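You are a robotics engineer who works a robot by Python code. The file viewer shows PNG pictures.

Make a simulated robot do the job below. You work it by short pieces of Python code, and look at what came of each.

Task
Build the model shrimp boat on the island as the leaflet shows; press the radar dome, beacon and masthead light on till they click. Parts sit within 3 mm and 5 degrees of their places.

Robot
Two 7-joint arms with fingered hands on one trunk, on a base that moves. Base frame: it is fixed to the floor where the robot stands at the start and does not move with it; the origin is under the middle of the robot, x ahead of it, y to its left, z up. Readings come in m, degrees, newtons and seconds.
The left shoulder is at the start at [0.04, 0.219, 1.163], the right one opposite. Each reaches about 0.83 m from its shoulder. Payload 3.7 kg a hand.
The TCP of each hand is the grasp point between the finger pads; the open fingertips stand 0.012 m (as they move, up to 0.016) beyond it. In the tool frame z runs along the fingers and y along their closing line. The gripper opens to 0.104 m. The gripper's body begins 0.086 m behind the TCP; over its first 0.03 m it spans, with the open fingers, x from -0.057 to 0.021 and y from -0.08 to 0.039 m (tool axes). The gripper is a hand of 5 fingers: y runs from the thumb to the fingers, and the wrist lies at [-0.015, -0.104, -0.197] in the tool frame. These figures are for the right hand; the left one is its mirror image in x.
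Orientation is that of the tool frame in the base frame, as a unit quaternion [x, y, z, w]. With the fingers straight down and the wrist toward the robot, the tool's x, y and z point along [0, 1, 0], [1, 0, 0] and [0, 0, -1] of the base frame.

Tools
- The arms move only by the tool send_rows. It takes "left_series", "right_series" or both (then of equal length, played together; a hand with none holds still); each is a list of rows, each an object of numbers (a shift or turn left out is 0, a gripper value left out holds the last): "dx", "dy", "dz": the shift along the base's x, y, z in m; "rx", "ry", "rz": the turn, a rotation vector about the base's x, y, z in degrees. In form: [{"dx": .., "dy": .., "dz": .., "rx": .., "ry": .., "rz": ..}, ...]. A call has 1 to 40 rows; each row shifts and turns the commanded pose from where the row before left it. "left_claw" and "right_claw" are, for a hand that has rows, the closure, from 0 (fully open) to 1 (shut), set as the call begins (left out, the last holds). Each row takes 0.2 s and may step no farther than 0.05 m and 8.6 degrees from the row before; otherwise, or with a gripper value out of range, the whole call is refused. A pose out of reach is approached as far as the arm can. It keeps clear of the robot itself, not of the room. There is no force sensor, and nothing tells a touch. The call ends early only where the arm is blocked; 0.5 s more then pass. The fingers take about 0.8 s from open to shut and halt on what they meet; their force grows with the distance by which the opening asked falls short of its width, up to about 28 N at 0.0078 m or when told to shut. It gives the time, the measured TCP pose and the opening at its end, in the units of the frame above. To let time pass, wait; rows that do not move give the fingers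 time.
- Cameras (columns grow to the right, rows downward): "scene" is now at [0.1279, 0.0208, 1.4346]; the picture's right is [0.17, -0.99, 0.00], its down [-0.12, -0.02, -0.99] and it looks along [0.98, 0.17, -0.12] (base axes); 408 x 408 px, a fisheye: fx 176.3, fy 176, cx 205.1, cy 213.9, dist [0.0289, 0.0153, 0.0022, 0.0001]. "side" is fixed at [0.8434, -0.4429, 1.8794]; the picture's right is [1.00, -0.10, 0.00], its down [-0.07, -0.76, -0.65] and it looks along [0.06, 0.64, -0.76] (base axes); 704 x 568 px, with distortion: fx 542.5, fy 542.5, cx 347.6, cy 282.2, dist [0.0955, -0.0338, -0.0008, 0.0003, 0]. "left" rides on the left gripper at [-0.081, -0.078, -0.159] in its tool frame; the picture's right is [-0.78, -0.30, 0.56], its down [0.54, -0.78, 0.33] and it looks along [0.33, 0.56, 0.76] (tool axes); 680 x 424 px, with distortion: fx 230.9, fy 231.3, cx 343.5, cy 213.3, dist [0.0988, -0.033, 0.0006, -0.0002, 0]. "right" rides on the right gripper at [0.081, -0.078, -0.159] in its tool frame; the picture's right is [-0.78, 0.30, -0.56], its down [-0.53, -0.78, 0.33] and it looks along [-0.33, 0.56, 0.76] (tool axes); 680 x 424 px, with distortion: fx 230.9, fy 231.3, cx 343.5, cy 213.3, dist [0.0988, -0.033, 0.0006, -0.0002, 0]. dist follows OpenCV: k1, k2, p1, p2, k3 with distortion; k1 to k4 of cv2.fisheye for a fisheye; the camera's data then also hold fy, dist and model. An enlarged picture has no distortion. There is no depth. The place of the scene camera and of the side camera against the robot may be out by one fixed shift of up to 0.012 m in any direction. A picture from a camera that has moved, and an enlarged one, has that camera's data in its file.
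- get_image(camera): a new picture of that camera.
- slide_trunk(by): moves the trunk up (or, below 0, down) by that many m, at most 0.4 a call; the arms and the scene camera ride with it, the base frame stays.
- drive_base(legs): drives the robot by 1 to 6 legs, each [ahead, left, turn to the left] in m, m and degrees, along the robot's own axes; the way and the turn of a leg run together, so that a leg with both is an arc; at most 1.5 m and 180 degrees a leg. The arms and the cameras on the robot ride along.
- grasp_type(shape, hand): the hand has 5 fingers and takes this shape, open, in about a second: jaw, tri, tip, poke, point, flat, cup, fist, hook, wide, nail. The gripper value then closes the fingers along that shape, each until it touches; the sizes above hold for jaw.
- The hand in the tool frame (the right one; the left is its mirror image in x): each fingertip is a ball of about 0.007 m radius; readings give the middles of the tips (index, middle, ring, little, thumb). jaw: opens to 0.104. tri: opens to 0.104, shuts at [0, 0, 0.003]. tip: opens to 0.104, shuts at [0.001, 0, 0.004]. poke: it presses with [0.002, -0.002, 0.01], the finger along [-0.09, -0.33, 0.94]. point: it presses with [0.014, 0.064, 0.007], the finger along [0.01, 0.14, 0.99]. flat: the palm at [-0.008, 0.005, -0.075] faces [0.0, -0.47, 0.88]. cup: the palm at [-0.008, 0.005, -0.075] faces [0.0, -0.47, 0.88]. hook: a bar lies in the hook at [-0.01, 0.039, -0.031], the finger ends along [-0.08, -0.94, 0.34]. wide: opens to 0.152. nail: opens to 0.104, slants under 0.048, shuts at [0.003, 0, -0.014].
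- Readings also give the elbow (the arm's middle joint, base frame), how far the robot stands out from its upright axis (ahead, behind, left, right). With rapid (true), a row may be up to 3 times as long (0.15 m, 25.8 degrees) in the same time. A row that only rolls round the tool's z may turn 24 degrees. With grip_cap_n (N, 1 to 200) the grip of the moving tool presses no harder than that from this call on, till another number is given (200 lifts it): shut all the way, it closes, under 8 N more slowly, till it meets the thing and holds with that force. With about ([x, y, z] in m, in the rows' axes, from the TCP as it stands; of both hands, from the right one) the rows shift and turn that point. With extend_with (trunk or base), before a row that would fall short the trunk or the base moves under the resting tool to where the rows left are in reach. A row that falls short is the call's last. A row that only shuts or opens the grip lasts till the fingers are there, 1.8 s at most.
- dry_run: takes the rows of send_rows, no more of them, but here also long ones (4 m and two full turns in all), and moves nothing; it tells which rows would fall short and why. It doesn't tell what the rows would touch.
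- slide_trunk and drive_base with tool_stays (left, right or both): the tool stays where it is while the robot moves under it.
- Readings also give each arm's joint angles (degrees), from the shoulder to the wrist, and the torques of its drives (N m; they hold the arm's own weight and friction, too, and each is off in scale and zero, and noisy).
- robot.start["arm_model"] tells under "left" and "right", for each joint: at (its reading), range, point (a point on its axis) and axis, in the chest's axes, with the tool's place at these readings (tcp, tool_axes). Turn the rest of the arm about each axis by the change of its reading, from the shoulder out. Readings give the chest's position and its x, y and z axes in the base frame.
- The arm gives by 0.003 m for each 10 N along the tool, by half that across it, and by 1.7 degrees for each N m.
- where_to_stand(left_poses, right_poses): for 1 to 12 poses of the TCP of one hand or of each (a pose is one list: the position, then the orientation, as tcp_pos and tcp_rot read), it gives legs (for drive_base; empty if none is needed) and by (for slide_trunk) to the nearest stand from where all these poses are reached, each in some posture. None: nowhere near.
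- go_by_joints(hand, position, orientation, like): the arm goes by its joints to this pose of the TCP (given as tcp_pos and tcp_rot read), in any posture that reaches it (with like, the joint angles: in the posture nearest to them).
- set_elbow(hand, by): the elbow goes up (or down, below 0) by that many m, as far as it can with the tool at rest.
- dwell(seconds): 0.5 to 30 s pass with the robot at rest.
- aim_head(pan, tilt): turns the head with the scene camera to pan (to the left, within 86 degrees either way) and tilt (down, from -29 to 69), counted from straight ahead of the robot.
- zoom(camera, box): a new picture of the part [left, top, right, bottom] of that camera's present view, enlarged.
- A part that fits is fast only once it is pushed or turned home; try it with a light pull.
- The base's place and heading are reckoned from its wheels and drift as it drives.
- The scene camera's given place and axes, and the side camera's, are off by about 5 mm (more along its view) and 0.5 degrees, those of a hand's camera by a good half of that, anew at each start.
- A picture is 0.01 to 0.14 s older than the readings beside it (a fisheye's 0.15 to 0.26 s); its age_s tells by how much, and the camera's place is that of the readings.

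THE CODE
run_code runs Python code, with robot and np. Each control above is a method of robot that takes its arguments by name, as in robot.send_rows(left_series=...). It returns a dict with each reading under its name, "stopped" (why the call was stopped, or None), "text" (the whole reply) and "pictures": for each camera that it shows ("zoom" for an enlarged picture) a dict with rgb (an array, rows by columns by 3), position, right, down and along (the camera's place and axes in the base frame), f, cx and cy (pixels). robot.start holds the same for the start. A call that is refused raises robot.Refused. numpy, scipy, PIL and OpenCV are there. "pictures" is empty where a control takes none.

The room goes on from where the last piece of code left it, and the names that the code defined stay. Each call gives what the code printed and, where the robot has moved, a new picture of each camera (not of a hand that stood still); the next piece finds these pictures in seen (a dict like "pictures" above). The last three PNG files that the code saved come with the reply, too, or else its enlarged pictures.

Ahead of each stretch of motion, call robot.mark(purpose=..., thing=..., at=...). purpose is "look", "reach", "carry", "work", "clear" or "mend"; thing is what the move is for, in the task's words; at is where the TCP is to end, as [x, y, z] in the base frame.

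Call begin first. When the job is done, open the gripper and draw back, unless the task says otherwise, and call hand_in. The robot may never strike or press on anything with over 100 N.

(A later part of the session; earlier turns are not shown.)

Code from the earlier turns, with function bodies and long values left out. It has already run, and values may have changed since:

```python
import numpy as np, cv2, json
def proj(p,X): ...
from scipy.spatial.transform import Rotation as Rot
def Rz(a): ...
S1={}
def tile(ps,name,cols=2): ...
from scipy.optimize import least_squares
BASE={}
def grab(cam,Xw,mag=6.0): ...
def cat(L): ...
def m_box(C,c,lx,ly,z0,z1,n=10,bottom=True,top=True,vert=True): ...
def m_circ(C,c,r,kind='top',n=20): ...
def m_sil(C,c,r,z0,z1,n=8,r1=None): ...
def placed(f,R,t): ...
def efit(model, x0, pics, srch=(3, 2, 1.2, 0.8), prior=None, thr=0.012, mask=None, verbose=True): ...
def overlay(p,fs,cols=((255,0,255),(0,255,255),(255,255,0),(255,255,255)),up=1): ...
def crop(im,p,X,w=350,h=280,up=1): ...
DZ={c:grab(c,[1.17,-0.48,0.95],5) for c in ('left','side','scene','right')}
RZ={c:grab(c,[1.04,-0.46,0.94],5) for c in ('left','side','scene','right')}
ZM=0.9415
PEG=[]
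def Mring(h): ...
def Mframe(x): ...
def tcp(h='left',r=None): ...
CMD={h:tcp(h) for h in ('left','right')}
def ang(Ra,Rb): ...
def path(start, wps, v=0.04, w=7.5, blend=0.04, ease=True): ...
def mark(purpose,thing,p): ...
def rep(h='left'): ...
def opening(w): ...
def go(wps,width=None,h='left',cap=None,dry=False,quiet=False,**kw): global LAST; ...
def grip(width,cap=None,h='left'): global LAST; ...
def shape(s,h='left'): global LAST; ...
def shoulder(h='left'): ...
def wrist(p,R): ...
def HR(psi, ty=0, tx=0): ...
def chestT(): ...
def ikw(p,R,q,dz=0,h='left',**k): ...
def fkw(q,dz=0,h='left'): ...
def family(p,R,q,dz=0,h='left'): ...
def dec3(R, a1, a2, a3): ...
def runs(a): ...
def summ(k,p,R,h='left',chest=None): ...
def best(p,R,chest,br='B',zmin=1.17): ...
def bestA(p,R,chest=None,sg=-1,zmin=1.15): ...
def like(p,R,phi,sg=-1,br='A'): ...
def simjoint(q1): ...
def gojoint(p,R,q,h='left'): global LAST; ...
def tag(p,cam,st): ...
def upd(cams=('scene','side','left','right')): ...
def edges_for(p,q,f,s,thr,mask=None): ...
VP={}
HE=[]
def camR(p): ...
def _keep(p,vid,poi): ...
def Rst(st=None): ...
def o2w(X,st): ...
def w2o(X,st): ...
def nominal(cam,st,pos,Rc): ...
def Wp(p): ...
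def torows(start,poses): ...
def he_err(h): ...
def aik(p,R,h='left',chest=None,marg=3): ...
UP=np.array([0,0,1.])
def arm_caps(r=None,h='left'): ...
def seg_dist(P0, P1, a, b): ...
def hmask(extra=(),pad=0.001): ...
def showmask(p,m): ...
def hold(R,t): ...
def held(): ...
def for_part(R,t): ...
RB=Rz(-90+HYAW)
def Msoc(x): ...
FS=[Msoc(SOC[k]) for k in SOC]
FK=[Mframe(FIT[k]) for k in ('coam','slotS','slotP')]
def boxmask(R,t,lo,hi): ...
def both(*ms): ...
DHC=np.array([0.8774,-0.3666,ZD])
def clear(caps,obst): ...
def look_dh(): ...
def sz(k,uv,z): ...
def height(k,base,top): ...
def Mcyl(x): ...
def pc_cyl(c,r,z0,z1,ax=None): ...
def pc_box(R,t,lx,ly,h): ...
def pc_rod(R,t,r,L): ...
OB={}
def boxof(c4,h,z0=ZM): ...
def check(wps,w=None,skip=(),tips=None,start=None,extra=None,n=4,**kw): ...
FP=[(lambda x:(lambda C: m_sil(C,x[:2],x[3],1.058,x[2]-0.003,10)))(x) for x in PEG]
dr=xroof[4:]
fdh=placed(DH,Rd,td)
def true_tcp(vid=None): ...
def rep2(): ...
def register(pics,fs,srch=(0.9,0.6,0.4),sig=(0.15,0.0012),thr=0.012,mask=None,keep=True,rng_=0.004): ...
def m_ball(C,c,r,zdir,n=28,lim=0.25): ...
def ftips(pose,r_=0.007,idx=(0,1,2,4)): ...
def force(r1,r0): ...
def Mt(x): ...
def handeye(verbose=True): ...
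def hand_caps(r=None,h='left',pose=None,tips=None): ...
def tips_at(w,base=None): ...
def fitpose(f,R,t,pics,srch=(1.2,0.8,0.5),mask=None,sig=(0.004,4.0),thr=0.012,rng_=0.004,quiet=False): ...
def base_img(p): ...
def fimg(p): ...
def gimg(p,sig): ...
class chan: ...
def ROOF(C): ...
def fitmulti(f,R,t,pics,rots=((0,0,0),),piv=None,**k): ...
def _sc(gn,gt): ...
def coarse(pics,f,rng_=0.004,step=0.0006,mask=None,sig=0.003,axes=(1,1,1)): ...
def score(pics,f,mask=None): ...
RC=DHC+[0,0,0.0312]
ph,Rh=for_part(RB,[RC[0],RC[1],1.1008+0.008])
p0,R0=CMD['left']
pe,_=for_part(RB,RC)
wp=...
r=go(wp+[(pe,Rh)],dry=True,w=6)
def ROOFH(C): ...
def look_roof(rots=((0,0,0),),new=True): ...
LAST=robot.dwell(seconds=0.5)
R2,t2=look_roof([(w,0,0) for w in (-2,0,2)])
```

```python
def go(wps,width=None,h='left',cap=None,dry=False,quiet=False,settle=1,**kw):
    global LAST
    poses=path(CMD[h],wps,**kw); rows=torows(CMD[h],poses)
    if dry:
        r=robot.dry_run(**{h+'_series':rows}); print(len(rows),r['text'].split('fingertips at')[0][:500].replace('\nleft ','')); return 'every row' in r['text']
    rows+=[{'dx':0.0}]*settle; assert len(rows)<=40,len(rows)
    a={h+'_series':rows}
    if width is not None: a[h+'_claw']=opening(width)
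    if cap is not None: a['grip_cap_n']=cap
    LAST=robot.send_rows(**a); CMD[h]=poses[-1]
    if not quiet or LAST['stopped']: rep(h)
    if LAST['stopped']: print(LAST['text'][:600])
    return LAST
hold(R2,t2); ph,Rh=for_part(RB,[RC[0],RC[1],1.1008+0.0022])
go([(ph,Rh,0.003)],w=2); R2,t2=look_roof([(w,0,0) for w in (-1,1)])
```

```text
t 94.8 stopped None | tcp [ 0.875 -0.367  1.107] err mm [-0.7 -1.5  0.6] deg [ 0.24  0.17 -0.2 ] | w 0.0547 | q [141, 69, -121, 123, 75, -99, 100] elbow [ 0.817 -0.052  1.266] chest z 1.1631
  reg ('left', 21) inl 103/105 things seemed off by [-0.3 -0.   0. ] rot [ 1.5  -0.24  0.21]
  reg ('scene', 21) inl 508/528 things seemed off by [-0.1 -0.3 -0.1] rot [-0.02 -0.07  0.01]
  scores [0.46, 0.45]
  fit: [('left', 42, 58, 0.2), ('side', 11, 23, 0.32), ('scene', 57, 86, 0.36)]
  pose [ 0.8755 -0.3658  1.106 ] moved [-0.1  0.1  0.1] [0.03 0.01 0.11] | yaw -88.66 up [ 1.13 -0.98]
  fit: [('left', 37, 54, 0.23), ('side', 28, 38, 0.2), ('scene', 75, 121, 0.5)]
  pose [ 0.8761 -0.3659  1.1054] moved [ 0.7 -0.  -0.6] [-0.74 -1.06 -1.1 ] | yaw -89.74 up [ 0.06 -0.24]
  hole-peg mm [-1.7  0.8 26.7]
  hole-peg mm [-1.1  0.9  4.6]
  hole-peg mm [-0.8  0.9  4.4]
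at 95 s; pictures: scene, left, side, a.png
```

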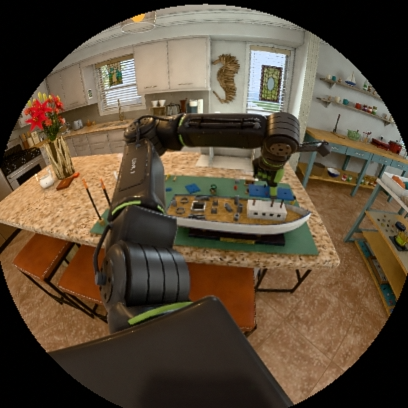

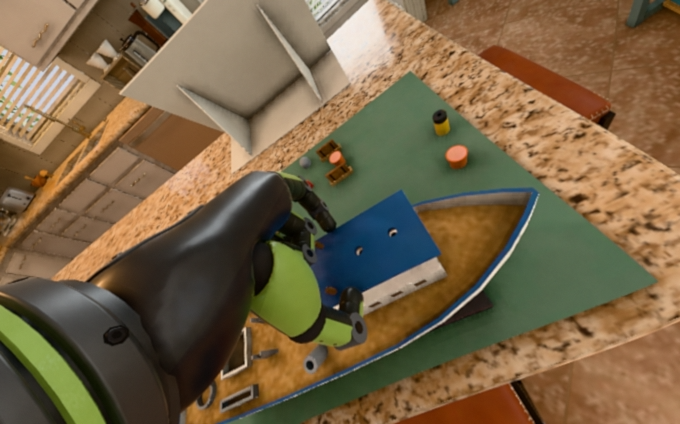

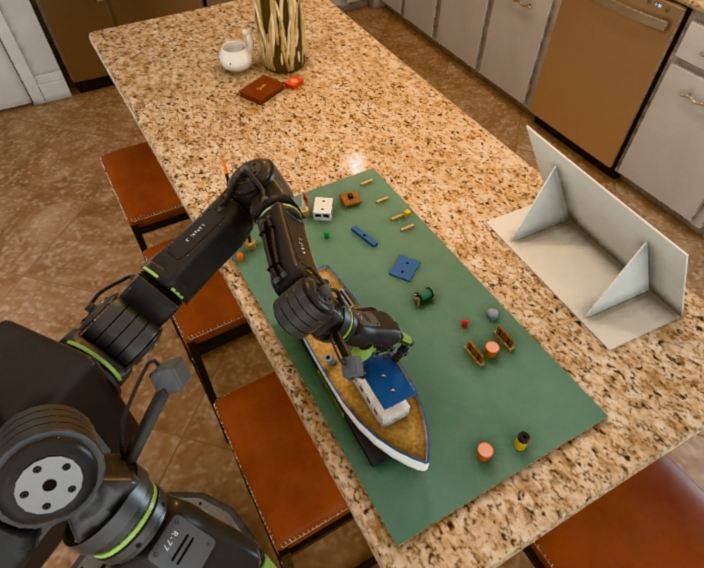

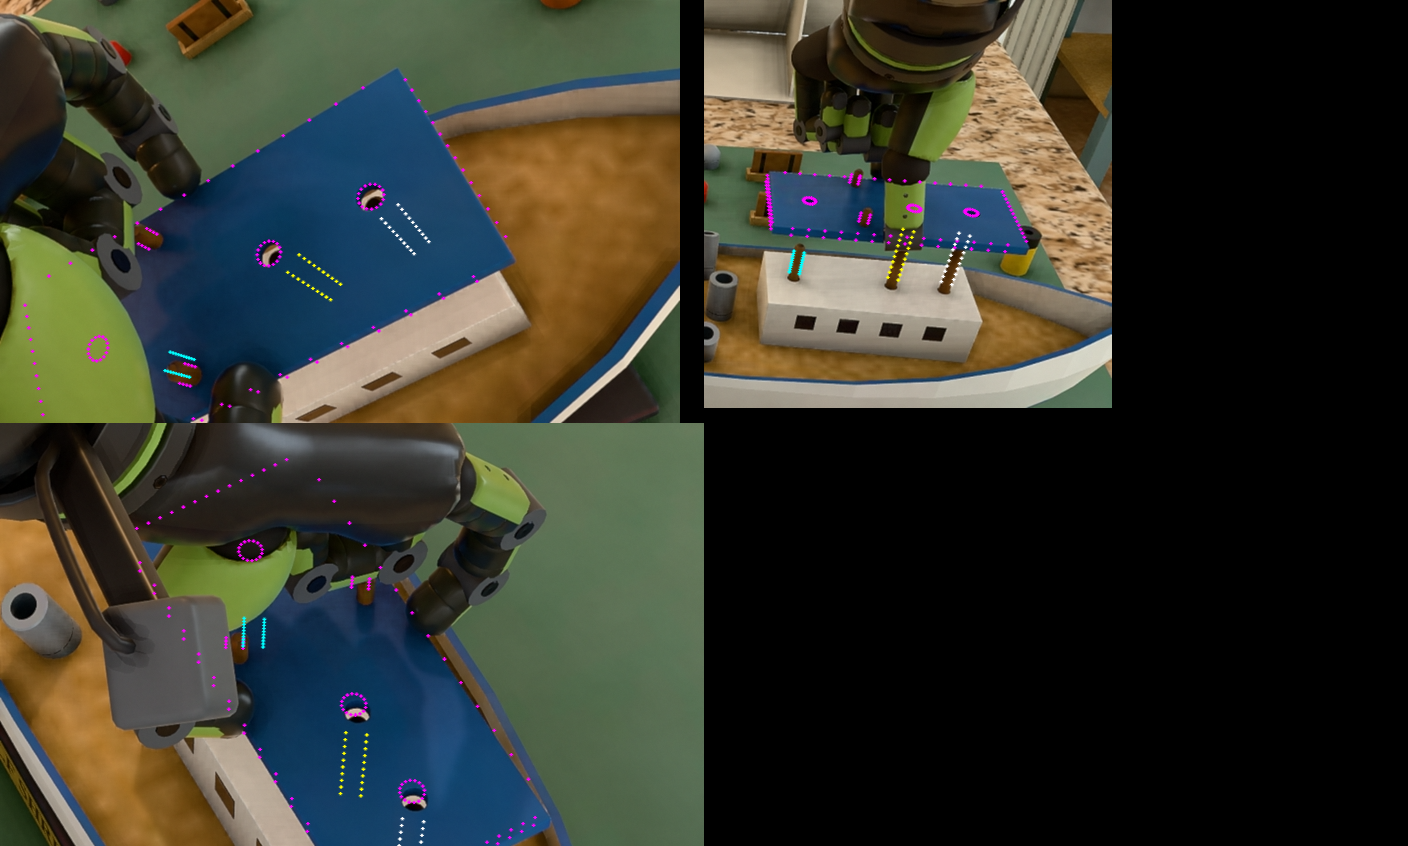

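```python
m=hmask(); R1,t1=held()
a=grab('left',t1+[0,-0.035,0],3); a2=grab('left',[0.877,-0.41,1.05],3); a3=grab('left',[0.85,-0.24,1.04],3); b=grab('side',t1+[0,-0.01,0]); c=grab('scene',t1)
im1=[overlay(p,[fdh]+FS+FK) for p in (a2,a3)]
HE[:]=[h for h in HE if h['vid']!=BASE['left']['vid']]; VP.pop(BASE['left']['vid'])
tile(im1+[overlay(p,[fdh]+FS+FK) for p in (a2,a3)],'a.png')
tile([crop(cv2.resize(b['rgb'],None,fx=2,fy=2,interpolation=cv2.INTER_CUBIC),b,t1+[0,-0.03,0],700,500,2),crop(cv2.resize(c['rgb'],None,fx=2,fy=2,interpolation=cv2.INTER_CUBIC),c,t1,700,500,2)],'b.png')
```

```text
at 95 s; pictures: a.png, b.png
```

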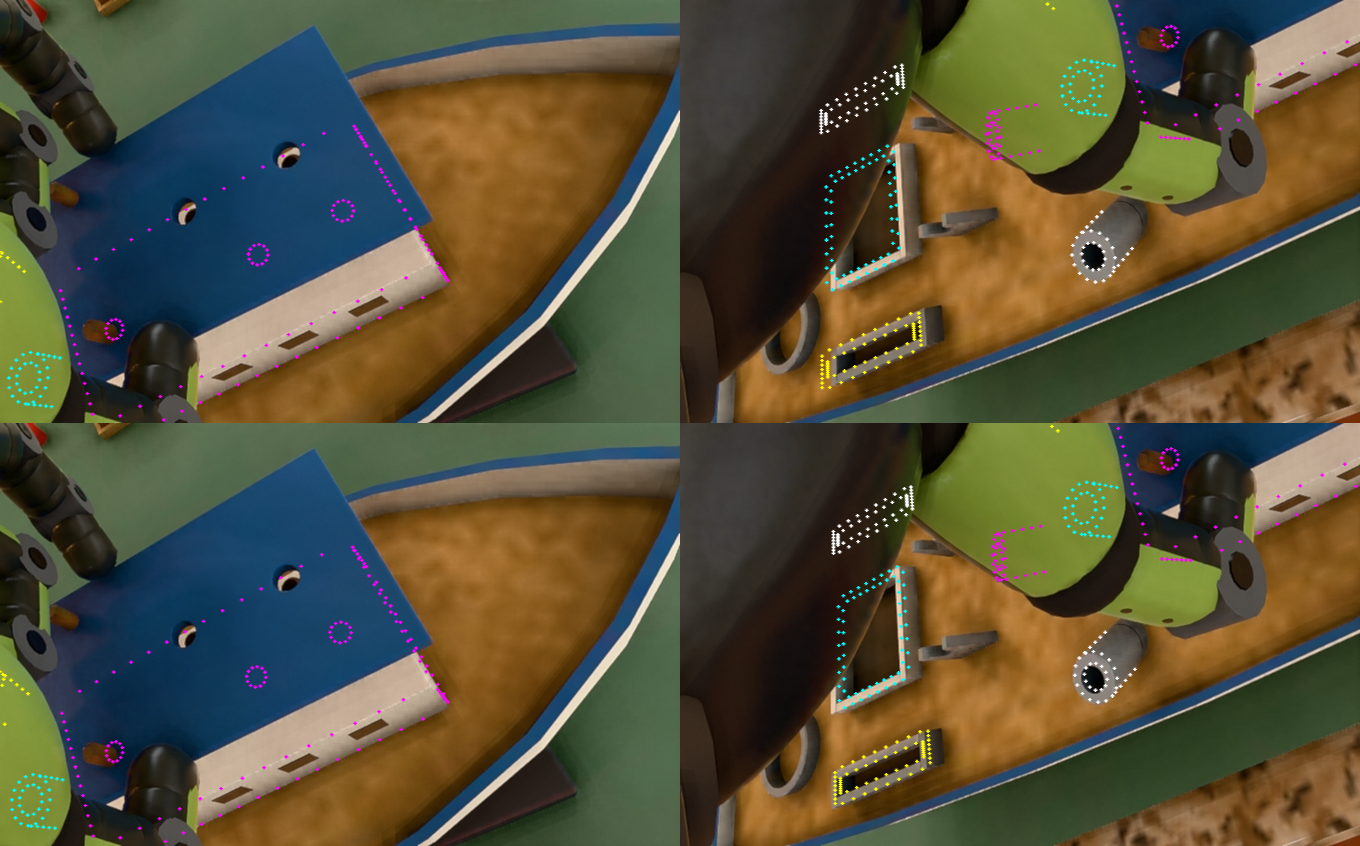

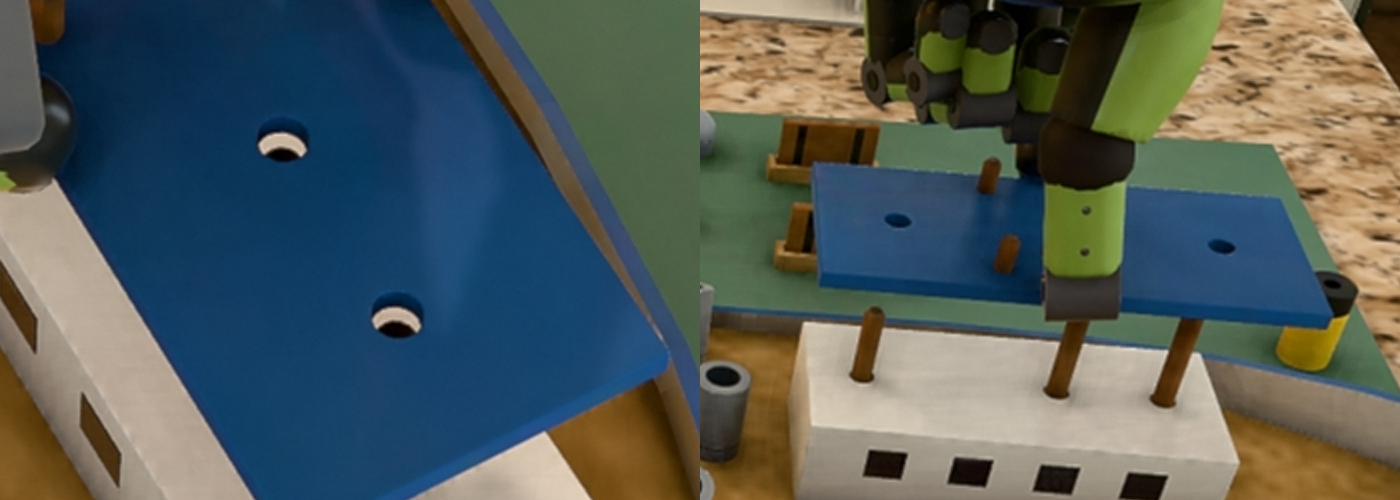

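```python
def register(pics,fs,srch=(0.9,0.6,0.4),sig=(0.15,0.0012),thr=0.012,mask=None,keep=False,rng_=0.003):
    p0=pics[0]; vid=p0['vid']; f=lambda C: cat([g(C) for g in fs]); pos0,R0=nominal(p0['cam'],p0['st'],p0['position'],camR(p0)); x=np.zeros(6)
    def setx(x): VP[vid]=(pos0+R0@x[3:],R0@Rot.from_rotvec(x[:3]).as_matrix())
    setx(x); x[3:]=-R0.T@coarse(pics,f,rng_,max(0.0005,rng_/8),mask,sig=rng_*0.6); setx(x)
    for s in srch:
        D=[(p,edges_for(p,Wp(p),f,s,thr,mask)) for p in pics]; D=[(p,d) for p,d in D if d is not None and len(d[0])]
        if not D: print('  reg: nothing seen'); setx(np.zeros(6)); return
        P=np.concatenate([d[0] for p,d in D]).mean(0); c=R0.T@(P-pos0)
        def res(x,split=False):
            setx(x); o=np.concatenate([((np.atleast_2d(proj(Wp(p),P))-e)*nn).sum(1)*m/max(0.15,0.6*m) for p,(P,e,nn,m) in D])
            if split: return o
            return np.r_[np.sign(o)*np.sqrt(np.log1p(o**2)),2.5*x[:3]/np.radians(sig[0]),2*(x[3:]+np.cross(x[:3],c))/sig[1]]
        x=least_squares(res,x,x_scale=0.001).x; o=res(x,True)
    h=dict(cam=p0['cam'],st=p0['st'],vid=vid,pos=np.array(p0['position']),R=camR(p0),poi=P)
    HE[:]=[k for k in HE if k['vid']!=vid]
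    if keep: HE.append(h)
    e,w=he_err(h); print('  reg',vid,'inl %d/%d'%((np.abs(o)<2).sum(),len(o)),'things seemed off by',(1000*e).round(1),'rot',np.degrees(w).round(2)); return e
HE[:]=[h for h in HE if h['vid'][1]<=9]
def look_roof(rots=((0,0,0),),new=True):
    if new: upd()
    R1,t1=held(); m=hmask(); mb=both(m,boxmask(R1,t1,[-0.067,-0.032,-0.004],[0.067,0.032,0.008]))
    a=grab('left',t1+[0,-0.035,0],3); a2=grab('left',[0.877,-0.41,1.05],3); c2=grab('scene',[0.877,-0.3,1.04]); c=grab('scene',t1); b=grab('side',t1+[0,-0.01,0]); a3=grab('left',[0.85,-0.24,1.04],3)
    register([a2,a,a3],FP+[fdh]+FS,mask=mb); register([c,c2],FP+FS+[fdh],mask=mb)
    R2,t2=fitmulti(ROOF,R1,t1,[a,b,c],rots=rots,mask=m,sig=(0.003,2),rng_=0.003)
    for k in range(3): print('  hole-peg mm',(1000*(t2+R2@[dr[5-k],0,0]-PEG[k][:3])).round(1))
    tile([overlay(p,[placed(ROOF,R2,t2)]+FP)[:423] for p in (a,c)]+[overlay(b,[placed(ROOF,R2,t2)])[147:]],'a.png'); return R2,t2
R2,t2=look_roof([(u,v,0) for u in (-1.5,0,1.5) for v in (-3,-1.5,0,1.5)],new=False)
```

```text
reg ('left', 21) inl 96/104 things seemed off by [-0.5  0.3  1. ] rot [ 0.06 -0.05 -0.05]
  reg ('scene', 21) inl 506/524 things seemed off by [-0.2 -0.3  0. ] rot [-0.01 -0.04  0.03]
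  scores [0.53, 0.54, 0.54, 0.57, 0.59, 0.59, 0.59, 0.59, 0.59, 0.59, 0.59, 0.59]
  fit: [('left', 69, 74, 0.13), ('side', 57, 71, 0.16), ('scene', 90, 114, 0.38)]
  pose [ 0.8766 -0.3673  1.1041] moved [-0.  0.  0.] [ 0.06 -0.01  0.06] | yaw -90.48 up [ 0.9  -0.46]
  hole-peg mm [-0.7 -0.6 25.6]
  hole-peg mm [-0.9 -0.5  3.3]
  hole-peg mm [-0.9 -0.5  3. ]
at 95 s; pictures: a.png
```

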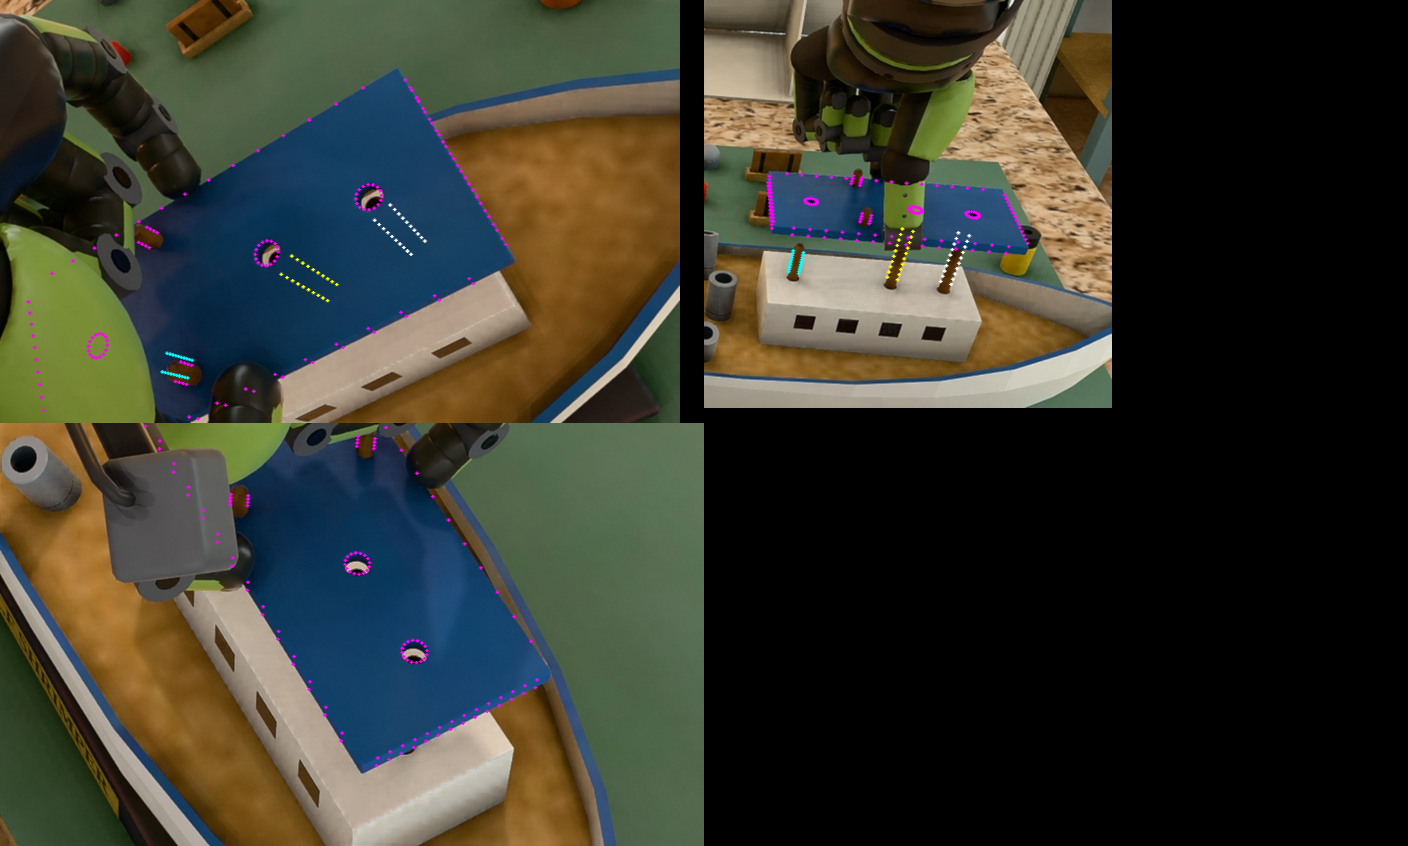

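```python
p0,R0=CMD['left']; hold(R2,t2+[0.0002,0.0003,-0.0005])
p1,Rh=for_part(RB,[RC[0],RC[1],1.1025]); p2,_=for_part(RB,[RC[0],RC[1],1.098])
go([(p1,Rh,0.001),(p2,Rh,0.002)],settle=2); R2,t2=look_roof([(u,v,0) for u in (-1.5,1.5) for v in (-1,1)])
```

```text
t 96.5 stopped None | tcp [ 0.8759 -0.3663  1.1002] err mm [-0.4 -1.3 -0.5] deg [0.17 0.27 0.24] | w 0.0547 | q [140, 70, -121, 124, 73, -98, 102] elbow [ 0.82  -0.051  1.26 ] chest z 1.1631
  reg ('left', 22) inl 90/105 things seemed off by [0.4 0.8 0.6] rot [0.03 0.09 0.02]
  reg ('scene', 22) inl 465/489 things seemed off by [-0.  -0.2 -0.2] rot [-0.03 -0.05  0.03]
  scores [0.65, 0.65, 0.65, 0.65]
  fit: [('left', 49, 61, 0.14), ('side', 67, 71, 0.18), ('scene', 108, 124, 0.19)]
  pose [ 0.8768 -0.3665  1.0982] moved [-0.  0. -0.] [-0.    0.01 -0.  ] | yaw -89.92 up [-0.38 -0.23]
  hole-peg mm [-1.   0.2 19.6]
  hole-peg mm [-0.5  0.3 -2.5]
  hole-peg mm [-0.3  0.3 -2.8]
at 97 s; pictures: scene, left, side, a.png
```

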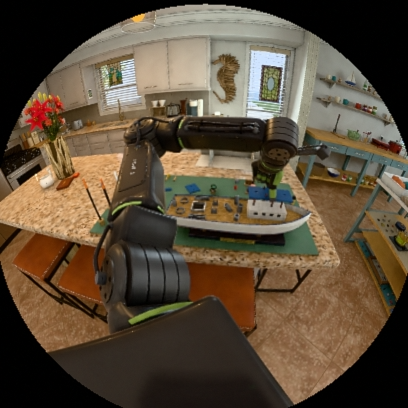

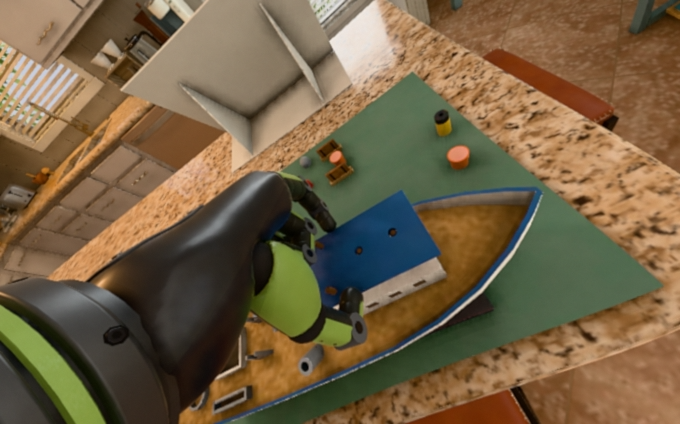

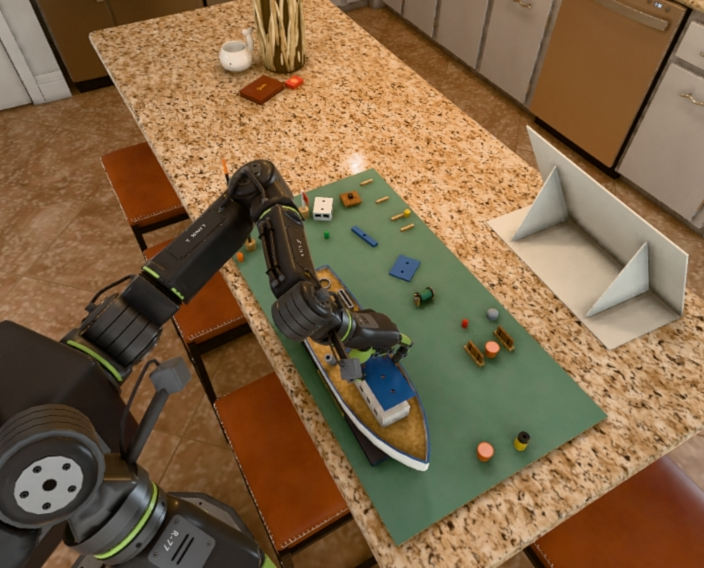

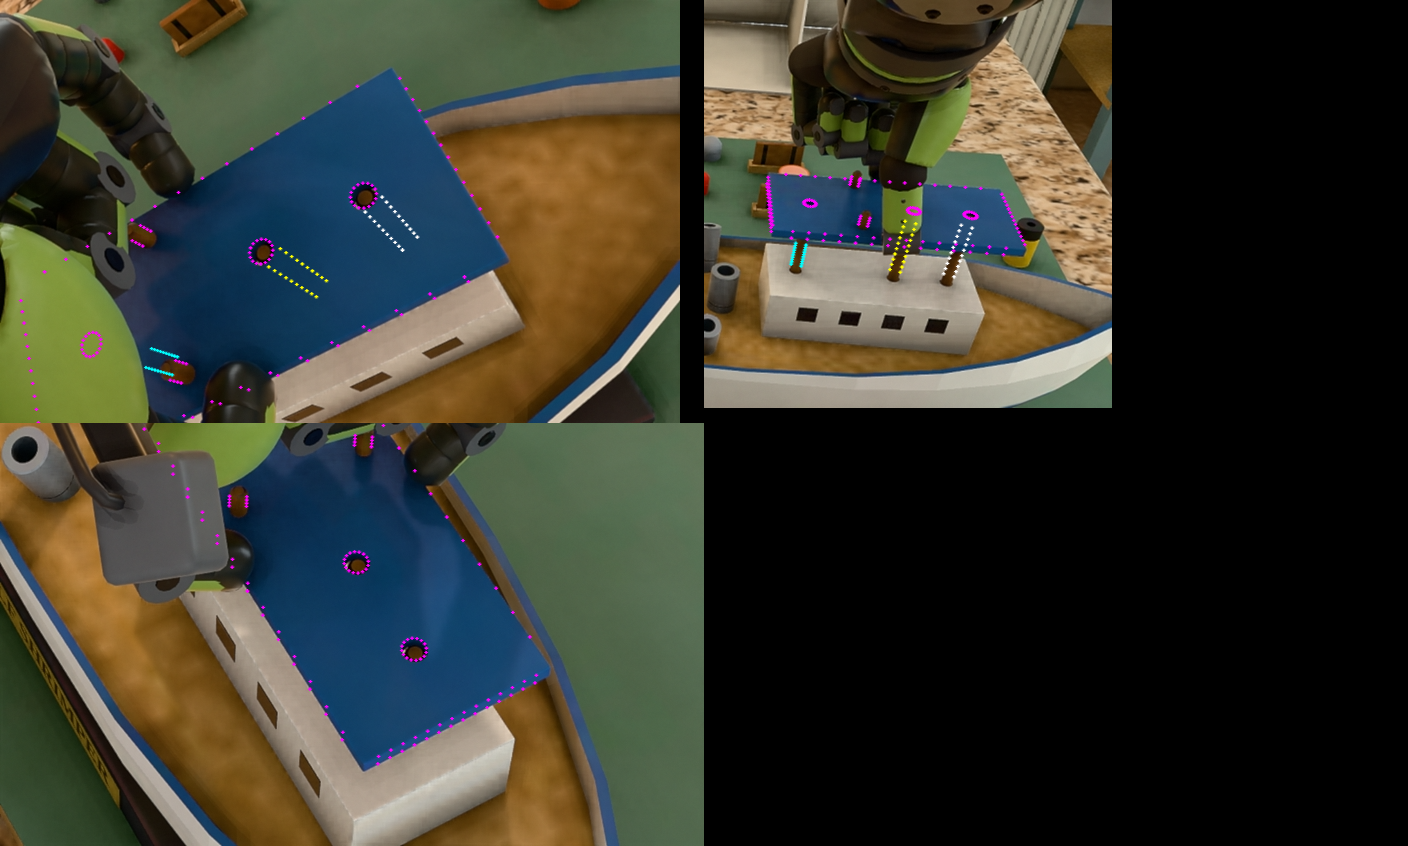

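```python
hold(R2,t2)
p1,Rh=for_part(RB,[RC[0],RC[1],1.083]); p2,_=for_part(RB,[RC[0],RC[1],1.074]); p3,_=for_part(RB,RC+[0,0,0.0005])
go([(p1,Rh,0.006),(p2,Rh,0.003),(p3,Rh,0.005)],settle=2); R2,t2=look_roof([(u,0,0) for u in (-1.5,1.5)])
```

```text
t 99.4 stopped None | tcp [ 0.8777 -0.3649  1.0584] err mm [ 0.7  0.3 -0.3] deg [-0.06  0.08  0.12] | w 0.0542 | q [135, 72, -123, 127, 67, -94, 105] elbow [ 0.824 -0.044  1.238] chest z 1.162
  reg ('left', 23) inl 115/124 things seemed off by [0.2 0.  0.4] rot [-0.01 -0.03  0.01]
  reg ('scene', 23) inl 354/366 things seemed off by [-0.1  0.1 -0.1] rot [-0.03 -0.03  0.03]
  scores [0.6, 0.6]
  fit: [('left', 54, 55, 0.1), ('side', 52, 63, 0.13), ('scene', 108, 119, 0.18)]
  pose [ 0.8776 -0.3662  1.0568] moved [ 0. -0.  0.] [-0.   -0.01 -0.  ] | yaw -90.26 up [-0.55 -0.16]
  hole-peg mm [  0.1   0.4 -21.9]
  hole-peg mm [  0.3   0.5 -43.9]
  hole-peg mm [  0.3   0.5 -44.2]
at 99 s; pictures: scene, left, side, a.png
```

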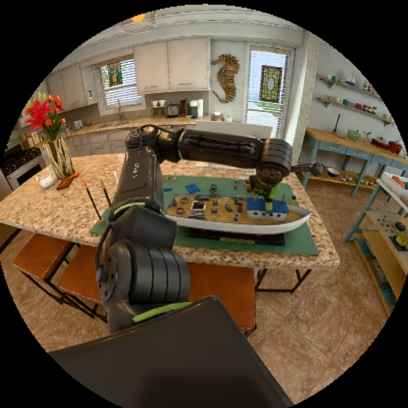

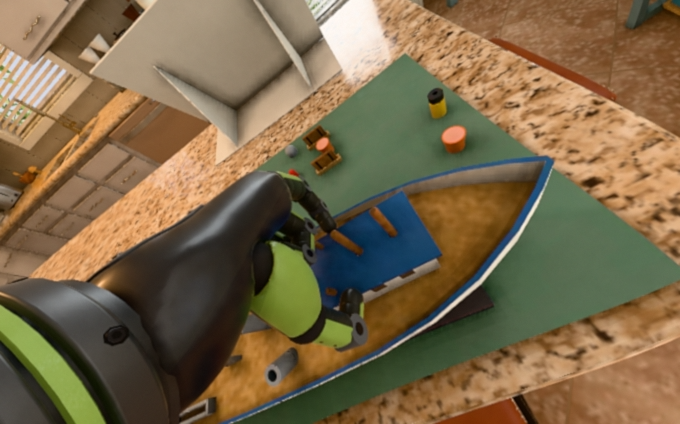

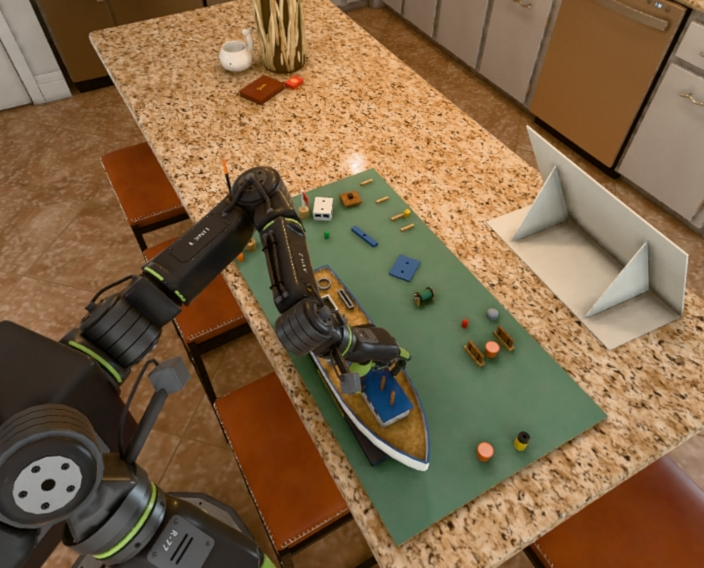

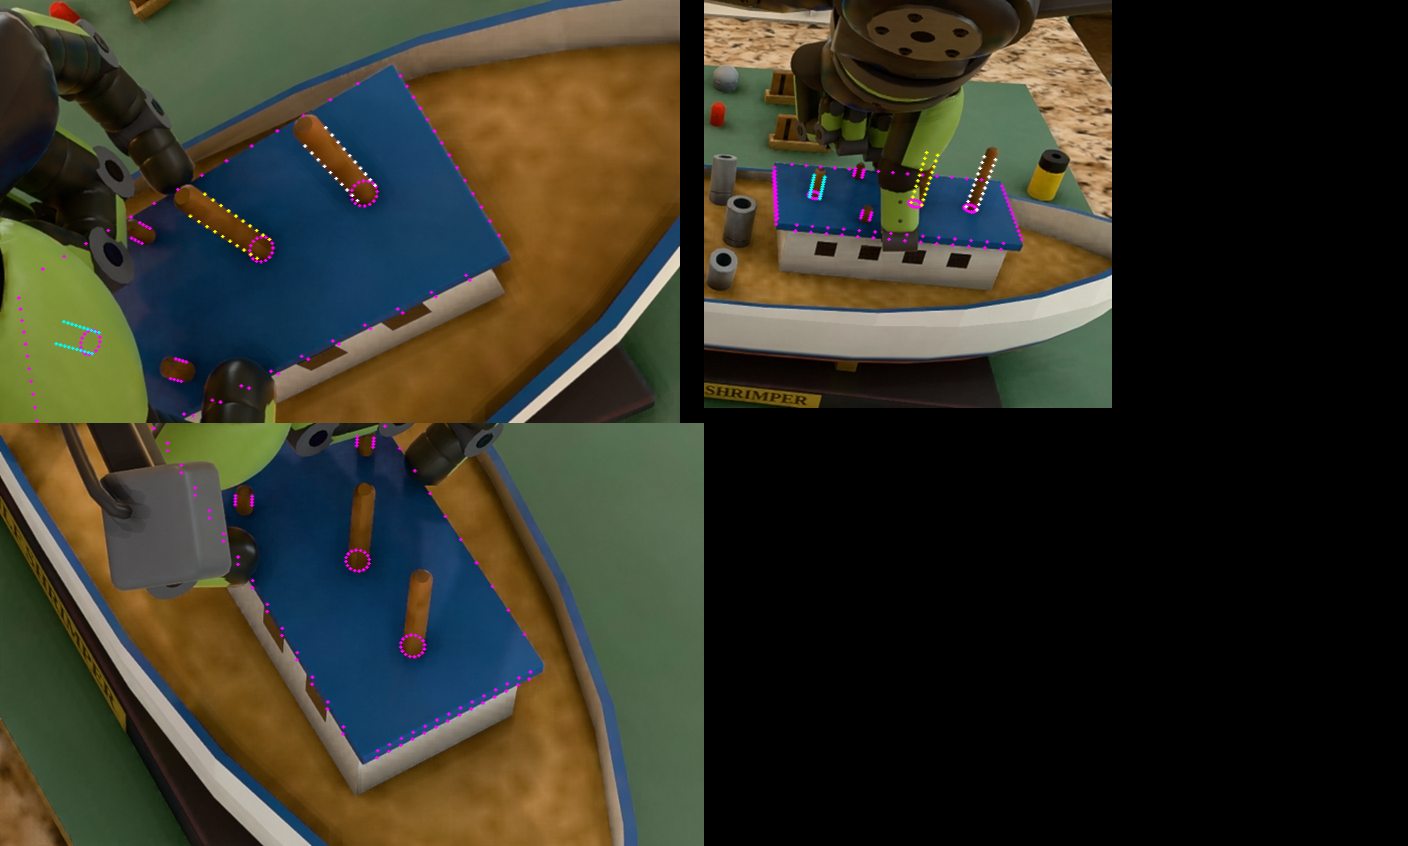

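```python
p0,R0=CMD['left']; mark('clear','deck roof',p0+0.07*UP)
go([(p0-0.0005*UP,R0,0.001)],width=0.069,cap=10,settle=1)
OB['roof']=pc_box(RB,RC,0.128,0.057,0.0042); ZR=RC[2]+0.0042
LP={'red':RC+RB@[dr[7],dr[8],0.0042],'green':RC+RB@[dr[7],-dr[8],0.0042]}; print(LP)
for k,X in LP.items(): OB['lp_'+k]=pc_cyl(X,0.0023,ZR,ZR+0.01)
def scan(nm,p,psis=(-90,-60,-45,-30,-15,0,15,30,60),ty=0,tx=0,chest=None,zmin=1.17):
    print('%-10s'%nm,' '.join('%d:%s'%(ps,best(np.array(p),HR(ps,ty,tx),chest,'A',zmin).replace(' ','')) for ps in psis))
scan('funnel',(1.073,-0.534,0.967)); scan('fun pl',(0.878,-0.324,1.10)); scan('red',(1.14,-0.28,0.957)); scan('red pl',(0.897,-0.35,1.085)); scan('green',(1.007,0.088,0.957)); scan('green pl',(0.858,-0.35,1.085))
```

```text
t 100.9 stopped None | tcp [ 0.8776 -0.3643  1.0569] err mm [ 0.6  0.8 -1.3] deg [-0.06  0.08  0.12] | w 0.0696 | q [135, 72, -123, 127, 67, -94, 105] elbow [ 0.824 -0.044  1.238] chest z 1.162
{'red': array([ 0.8972, -0.3498,  1.0599]), 'green': array([ 0.8578, -0.3495,  1.0599])}
funnel     -90:-- -60:39@-87 -45:47@-87 -30:49@-87 -15:48@-87 0:42@-84 15:29@-84 30:-- 60:--
fun pl     -90:-- -60:-- -45:-- -30:17@-105 -15:17@-96 0:13@-87 15:10@-78 30:7@-72 60:3@-63
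red        -90:-- -60:44@-84 -45:46@-84 -30:45@-84 -15:44@-84 0:45@-84 15:43@-84 30:37@-78 60:27@-66
red pl     -90:40@-102 -60:28@-105 -45:24@-105 -30:22@-102 -15:22@-90 0:17@-84 15:13@-75 30:11@-69 60:6@-59
green      -90:-- -60:-- -45:-- -30:-- -15:-- 0:-- 15:-- 30:-- 60:--
green pl   -90:31@-105 -60:20@-105 -45:17@-105 -30:15@-105 -15:15@-93 0:15@-81 15:12@-72 30:10@-66 60:5@-57
at 101 s; pictures: scene, left, side
```

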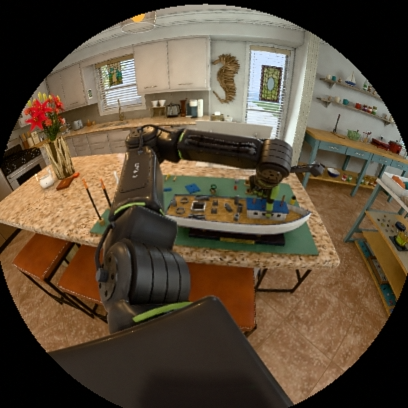

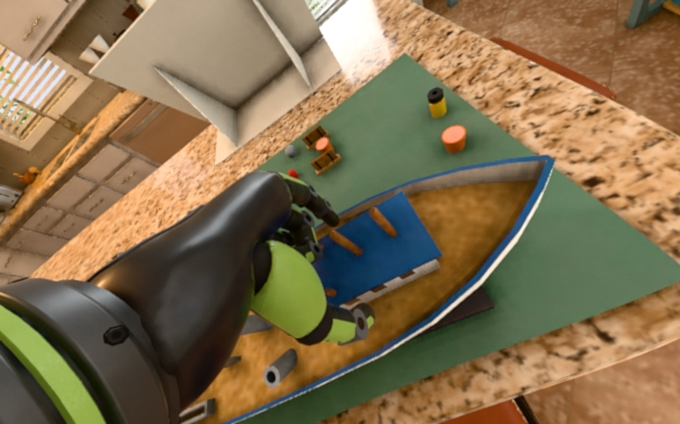

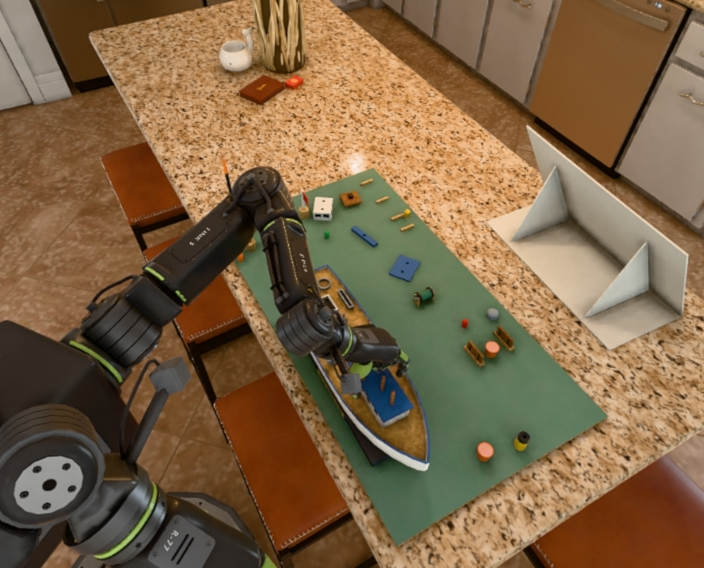

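```python
def FUN_(r_,h,rb): return lambda C: cat([m_circ(C,(0,0,0),r_,'bottom',24),m_sil(C,(0,0),r_,0.001,h-0.001,10),m_circ(C,(0,0,h),r_,'top',24),m_circ(C,(0,0,h),rb,'hole',12)])
x=efit(lambda x:placed(FUN_(*x[2:]),np.eye(3),np.array([x[0],x[1],ZM])),[1.0722,-0.5325,0.0096,0.0335,0.0032],[S1['roof'],RZ['left'],RZ['right'],DZ['left']],srch=(1.2,0.8,0.5)); print(x); xfun=x; FUN=FUN_(*x[2:]); OB['funnel']=pc_cyl(x,x[2],ZM,ZM+x[3])
pg=np.array([x[0],x[1],ZM+0.027]); Rg=HR(-15); p0,R0=CMD['left']
wp=[(p0+0.06*UP,R0,0.025),(np.array([0.96,-0.44,1.125]),HR(-8)),(pg+[-0.01,0.008,0.085],Rg),(pg+0.04*UP,Rg,0.025)]
check(wp)
if go(wp,dry=True):
    mark('reach','funnel',pg); go(wp,settle=0); shape('tip'); upd(); m=hmask()
    b=grab('side',RC); c=grab('scene',RC); c2=grab('scene',[0.877,-0.3,1.04]); register([c,c2],FS+[fdh]+FP[1:],mask=m)
    Rro,tro=fitpose(ROOF,RB,RC,[b,c],mask=m,rng_=0.002); fro=placed(ROOF,Rro,tro)
    ffun=placed(FUN,np.eye(3),np.array([x[0],x[1],ZM])); a=grab('left',pg-0.01*UP,5); register([a],[ffun],mask=m); rep2()
    tile([overlay(b,[fro])[100:523],overlay(a,[ffun])],'a.png')
```

```text
fit: [('side', 62, 66, 0.17), ('left', 59, 65, 0.24), ('right', 53, 67, 0.23), ('left', 58, 65, 0.23)]
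[ 1.0719 -0.5329  0.0098  0.0344  0.0031]
  clearances mm (pose/38,capsule): [('roof', 5, 0, 1), ('dh', 10, 0, 1), ('peg3', 12, 11, 12), ('peg1', 13, 0, 6)]
13 every row is in reach
t 104.0 stopped None | tcp [ 1.0723 -0.5324  1.0065] err mm [ 0.5  0.5 -2. ] deg [ 0.04  0.12 -0.07] | w 0.0696 | q [106, 38, -120, 53, 80, -60, 59] elbow [ 0.83  -0.241  1.236] chest z 1.1622
tips [[0.0004, 0.058, 0.0022], [0.0093, -0.003, -0.0467], [0.025, -0.008, -0.0554], [0.0364, -0.0079, -0.0623], [-0.0004, -0.0591, 0.0017]]
  reg ('scene', 24) inl 367/429 things seemed off by [ 0.1 -0.1 -0. ] rot [-0.02 -0.03  0.05]
  fit: [('side', 126, 131, 0.1), ('scene', 128, 142, 0.17)]
  pose [ 0.8778 -0.3662  1.0562] moved [0.4 0.4 0.5] [ 0.14  0.42 -0.  ] | yaw -90.38 up [ 0.42 -0.14]
  reg ('left', 24) inl 60/66 things seemed off by [-1.3  0.3 -0.3] rot [-0.02  0.01  0.  ]
  true tcp [ 1.0736 -0.5327  1.0071] minus cmd [ 1.8  0.1 -1.4] [ 0.06  0.11 -0.08]
at 108 s; pictures: scene, left, side, a.png
```

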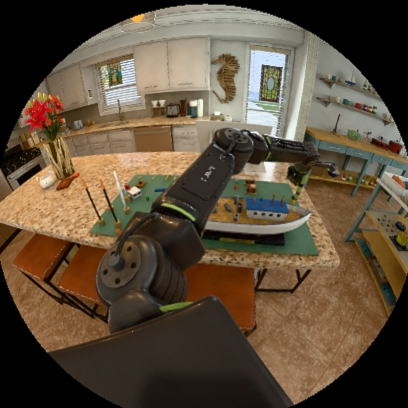

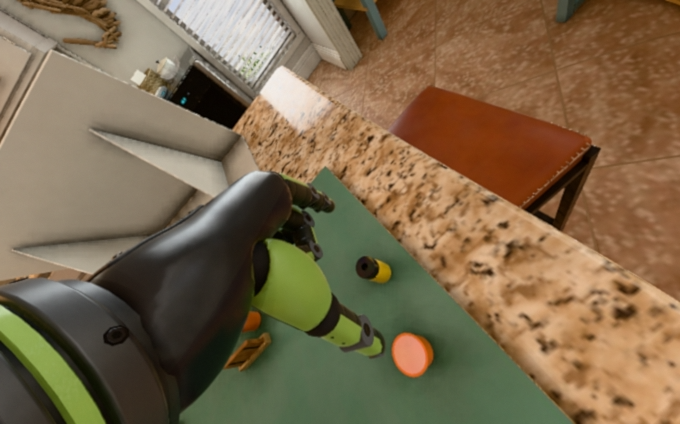

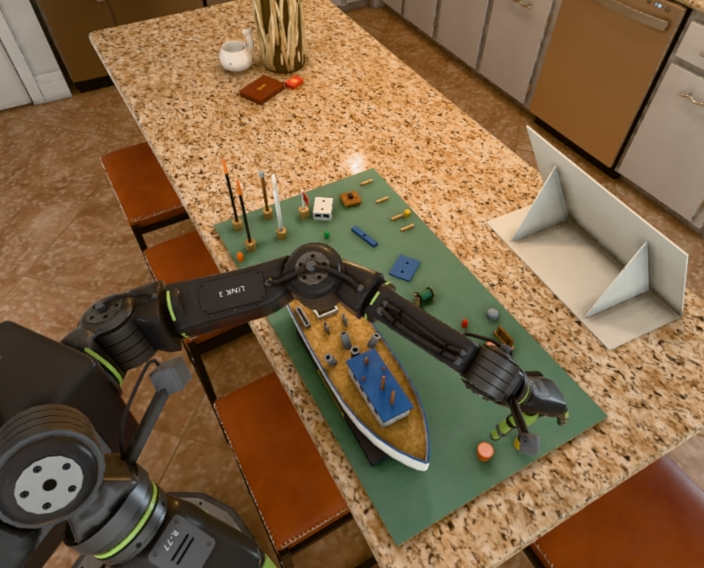

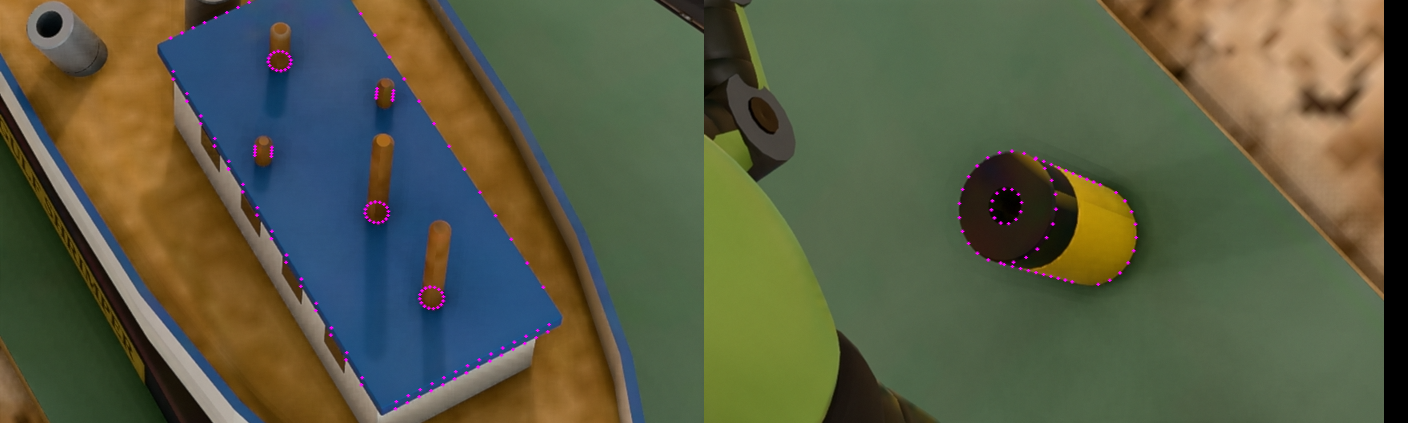

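```python
e=np.array([0.0015,0.0001,-0.001])
wp=[(pg-e+0.02*UP,Rg,0.008),(pg-e,Rg,0.01)]; check(wp,w=0.036,skip=('funnel',))
go(wp,width=0.034,settle=0); grip(0.010,cap=10); upd(); m=hmask()
a=grab('left',pg-0.01*UP,5); b=grab('side',pg); d=grab('right',pg); c=grab('scene',pg)
R1,t1=fitpose(FUN,np.eye(3),np.array([xfun[0],xfun[1],ZM]),[a,b,d],mask=m,sig=([0.003,0.003,0.0005],[3,3,1e-3]))
tile([overlay(p,[placed(FUN,R1,t1)])[:423] for p in (a,d)],'a.png')
```

```text
clearances mm (pose/7,capsule): [('basA', 21, 6, 12), ('rim', 86, 6, 17), ('roof', 95, 6, 17), ('peg3', 101, 6, 17)]
t 111.5 stopped None | tcp [ 1.0716 -0.5334  0.9689] err mm [ 1.2 -0.4 -0.6] deg [-0.06  0.07 -0.07] | w 0.034 | q [102, 39, -120, 54, 78, -57, 62] elbow [ 0.83  -0.243  1.215] chest z 1.1622
t 112.8 stopped None | tcp [ 1.0715 -0.5336  0.9691] err mm [ 1.1 -0.6 -0.4] deg [ 0.04  0.12 -0.07] | w 0.017 | q [102, 39, -120, 54, 78, -57, 62] elbow [ 0.83  -0.243  1.215] chest z 1.1622
tips [[-0.0013, 0.014, 0.0046], [0.009, -0.0026, -0.0523], [0.0249, -0.0069, -0.0606], [0.036, -0.0081, -0.0662], [0.0, -0.0148, 0.0023]]
  fit: [('left', 41, 46, 0.05), ('side', 0, 2, 0.6), ('right', 13, 17, 0.13)]
  pose [ 1.0693 -0.5332  0.9449] moved [-2.6 -0.4  3.4] [ 0.74  2.17 -0.  ] | yaw 0.01 up [ 2.17 -0.74]
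at 113 s; pictures: scene, left, side, a.png
```

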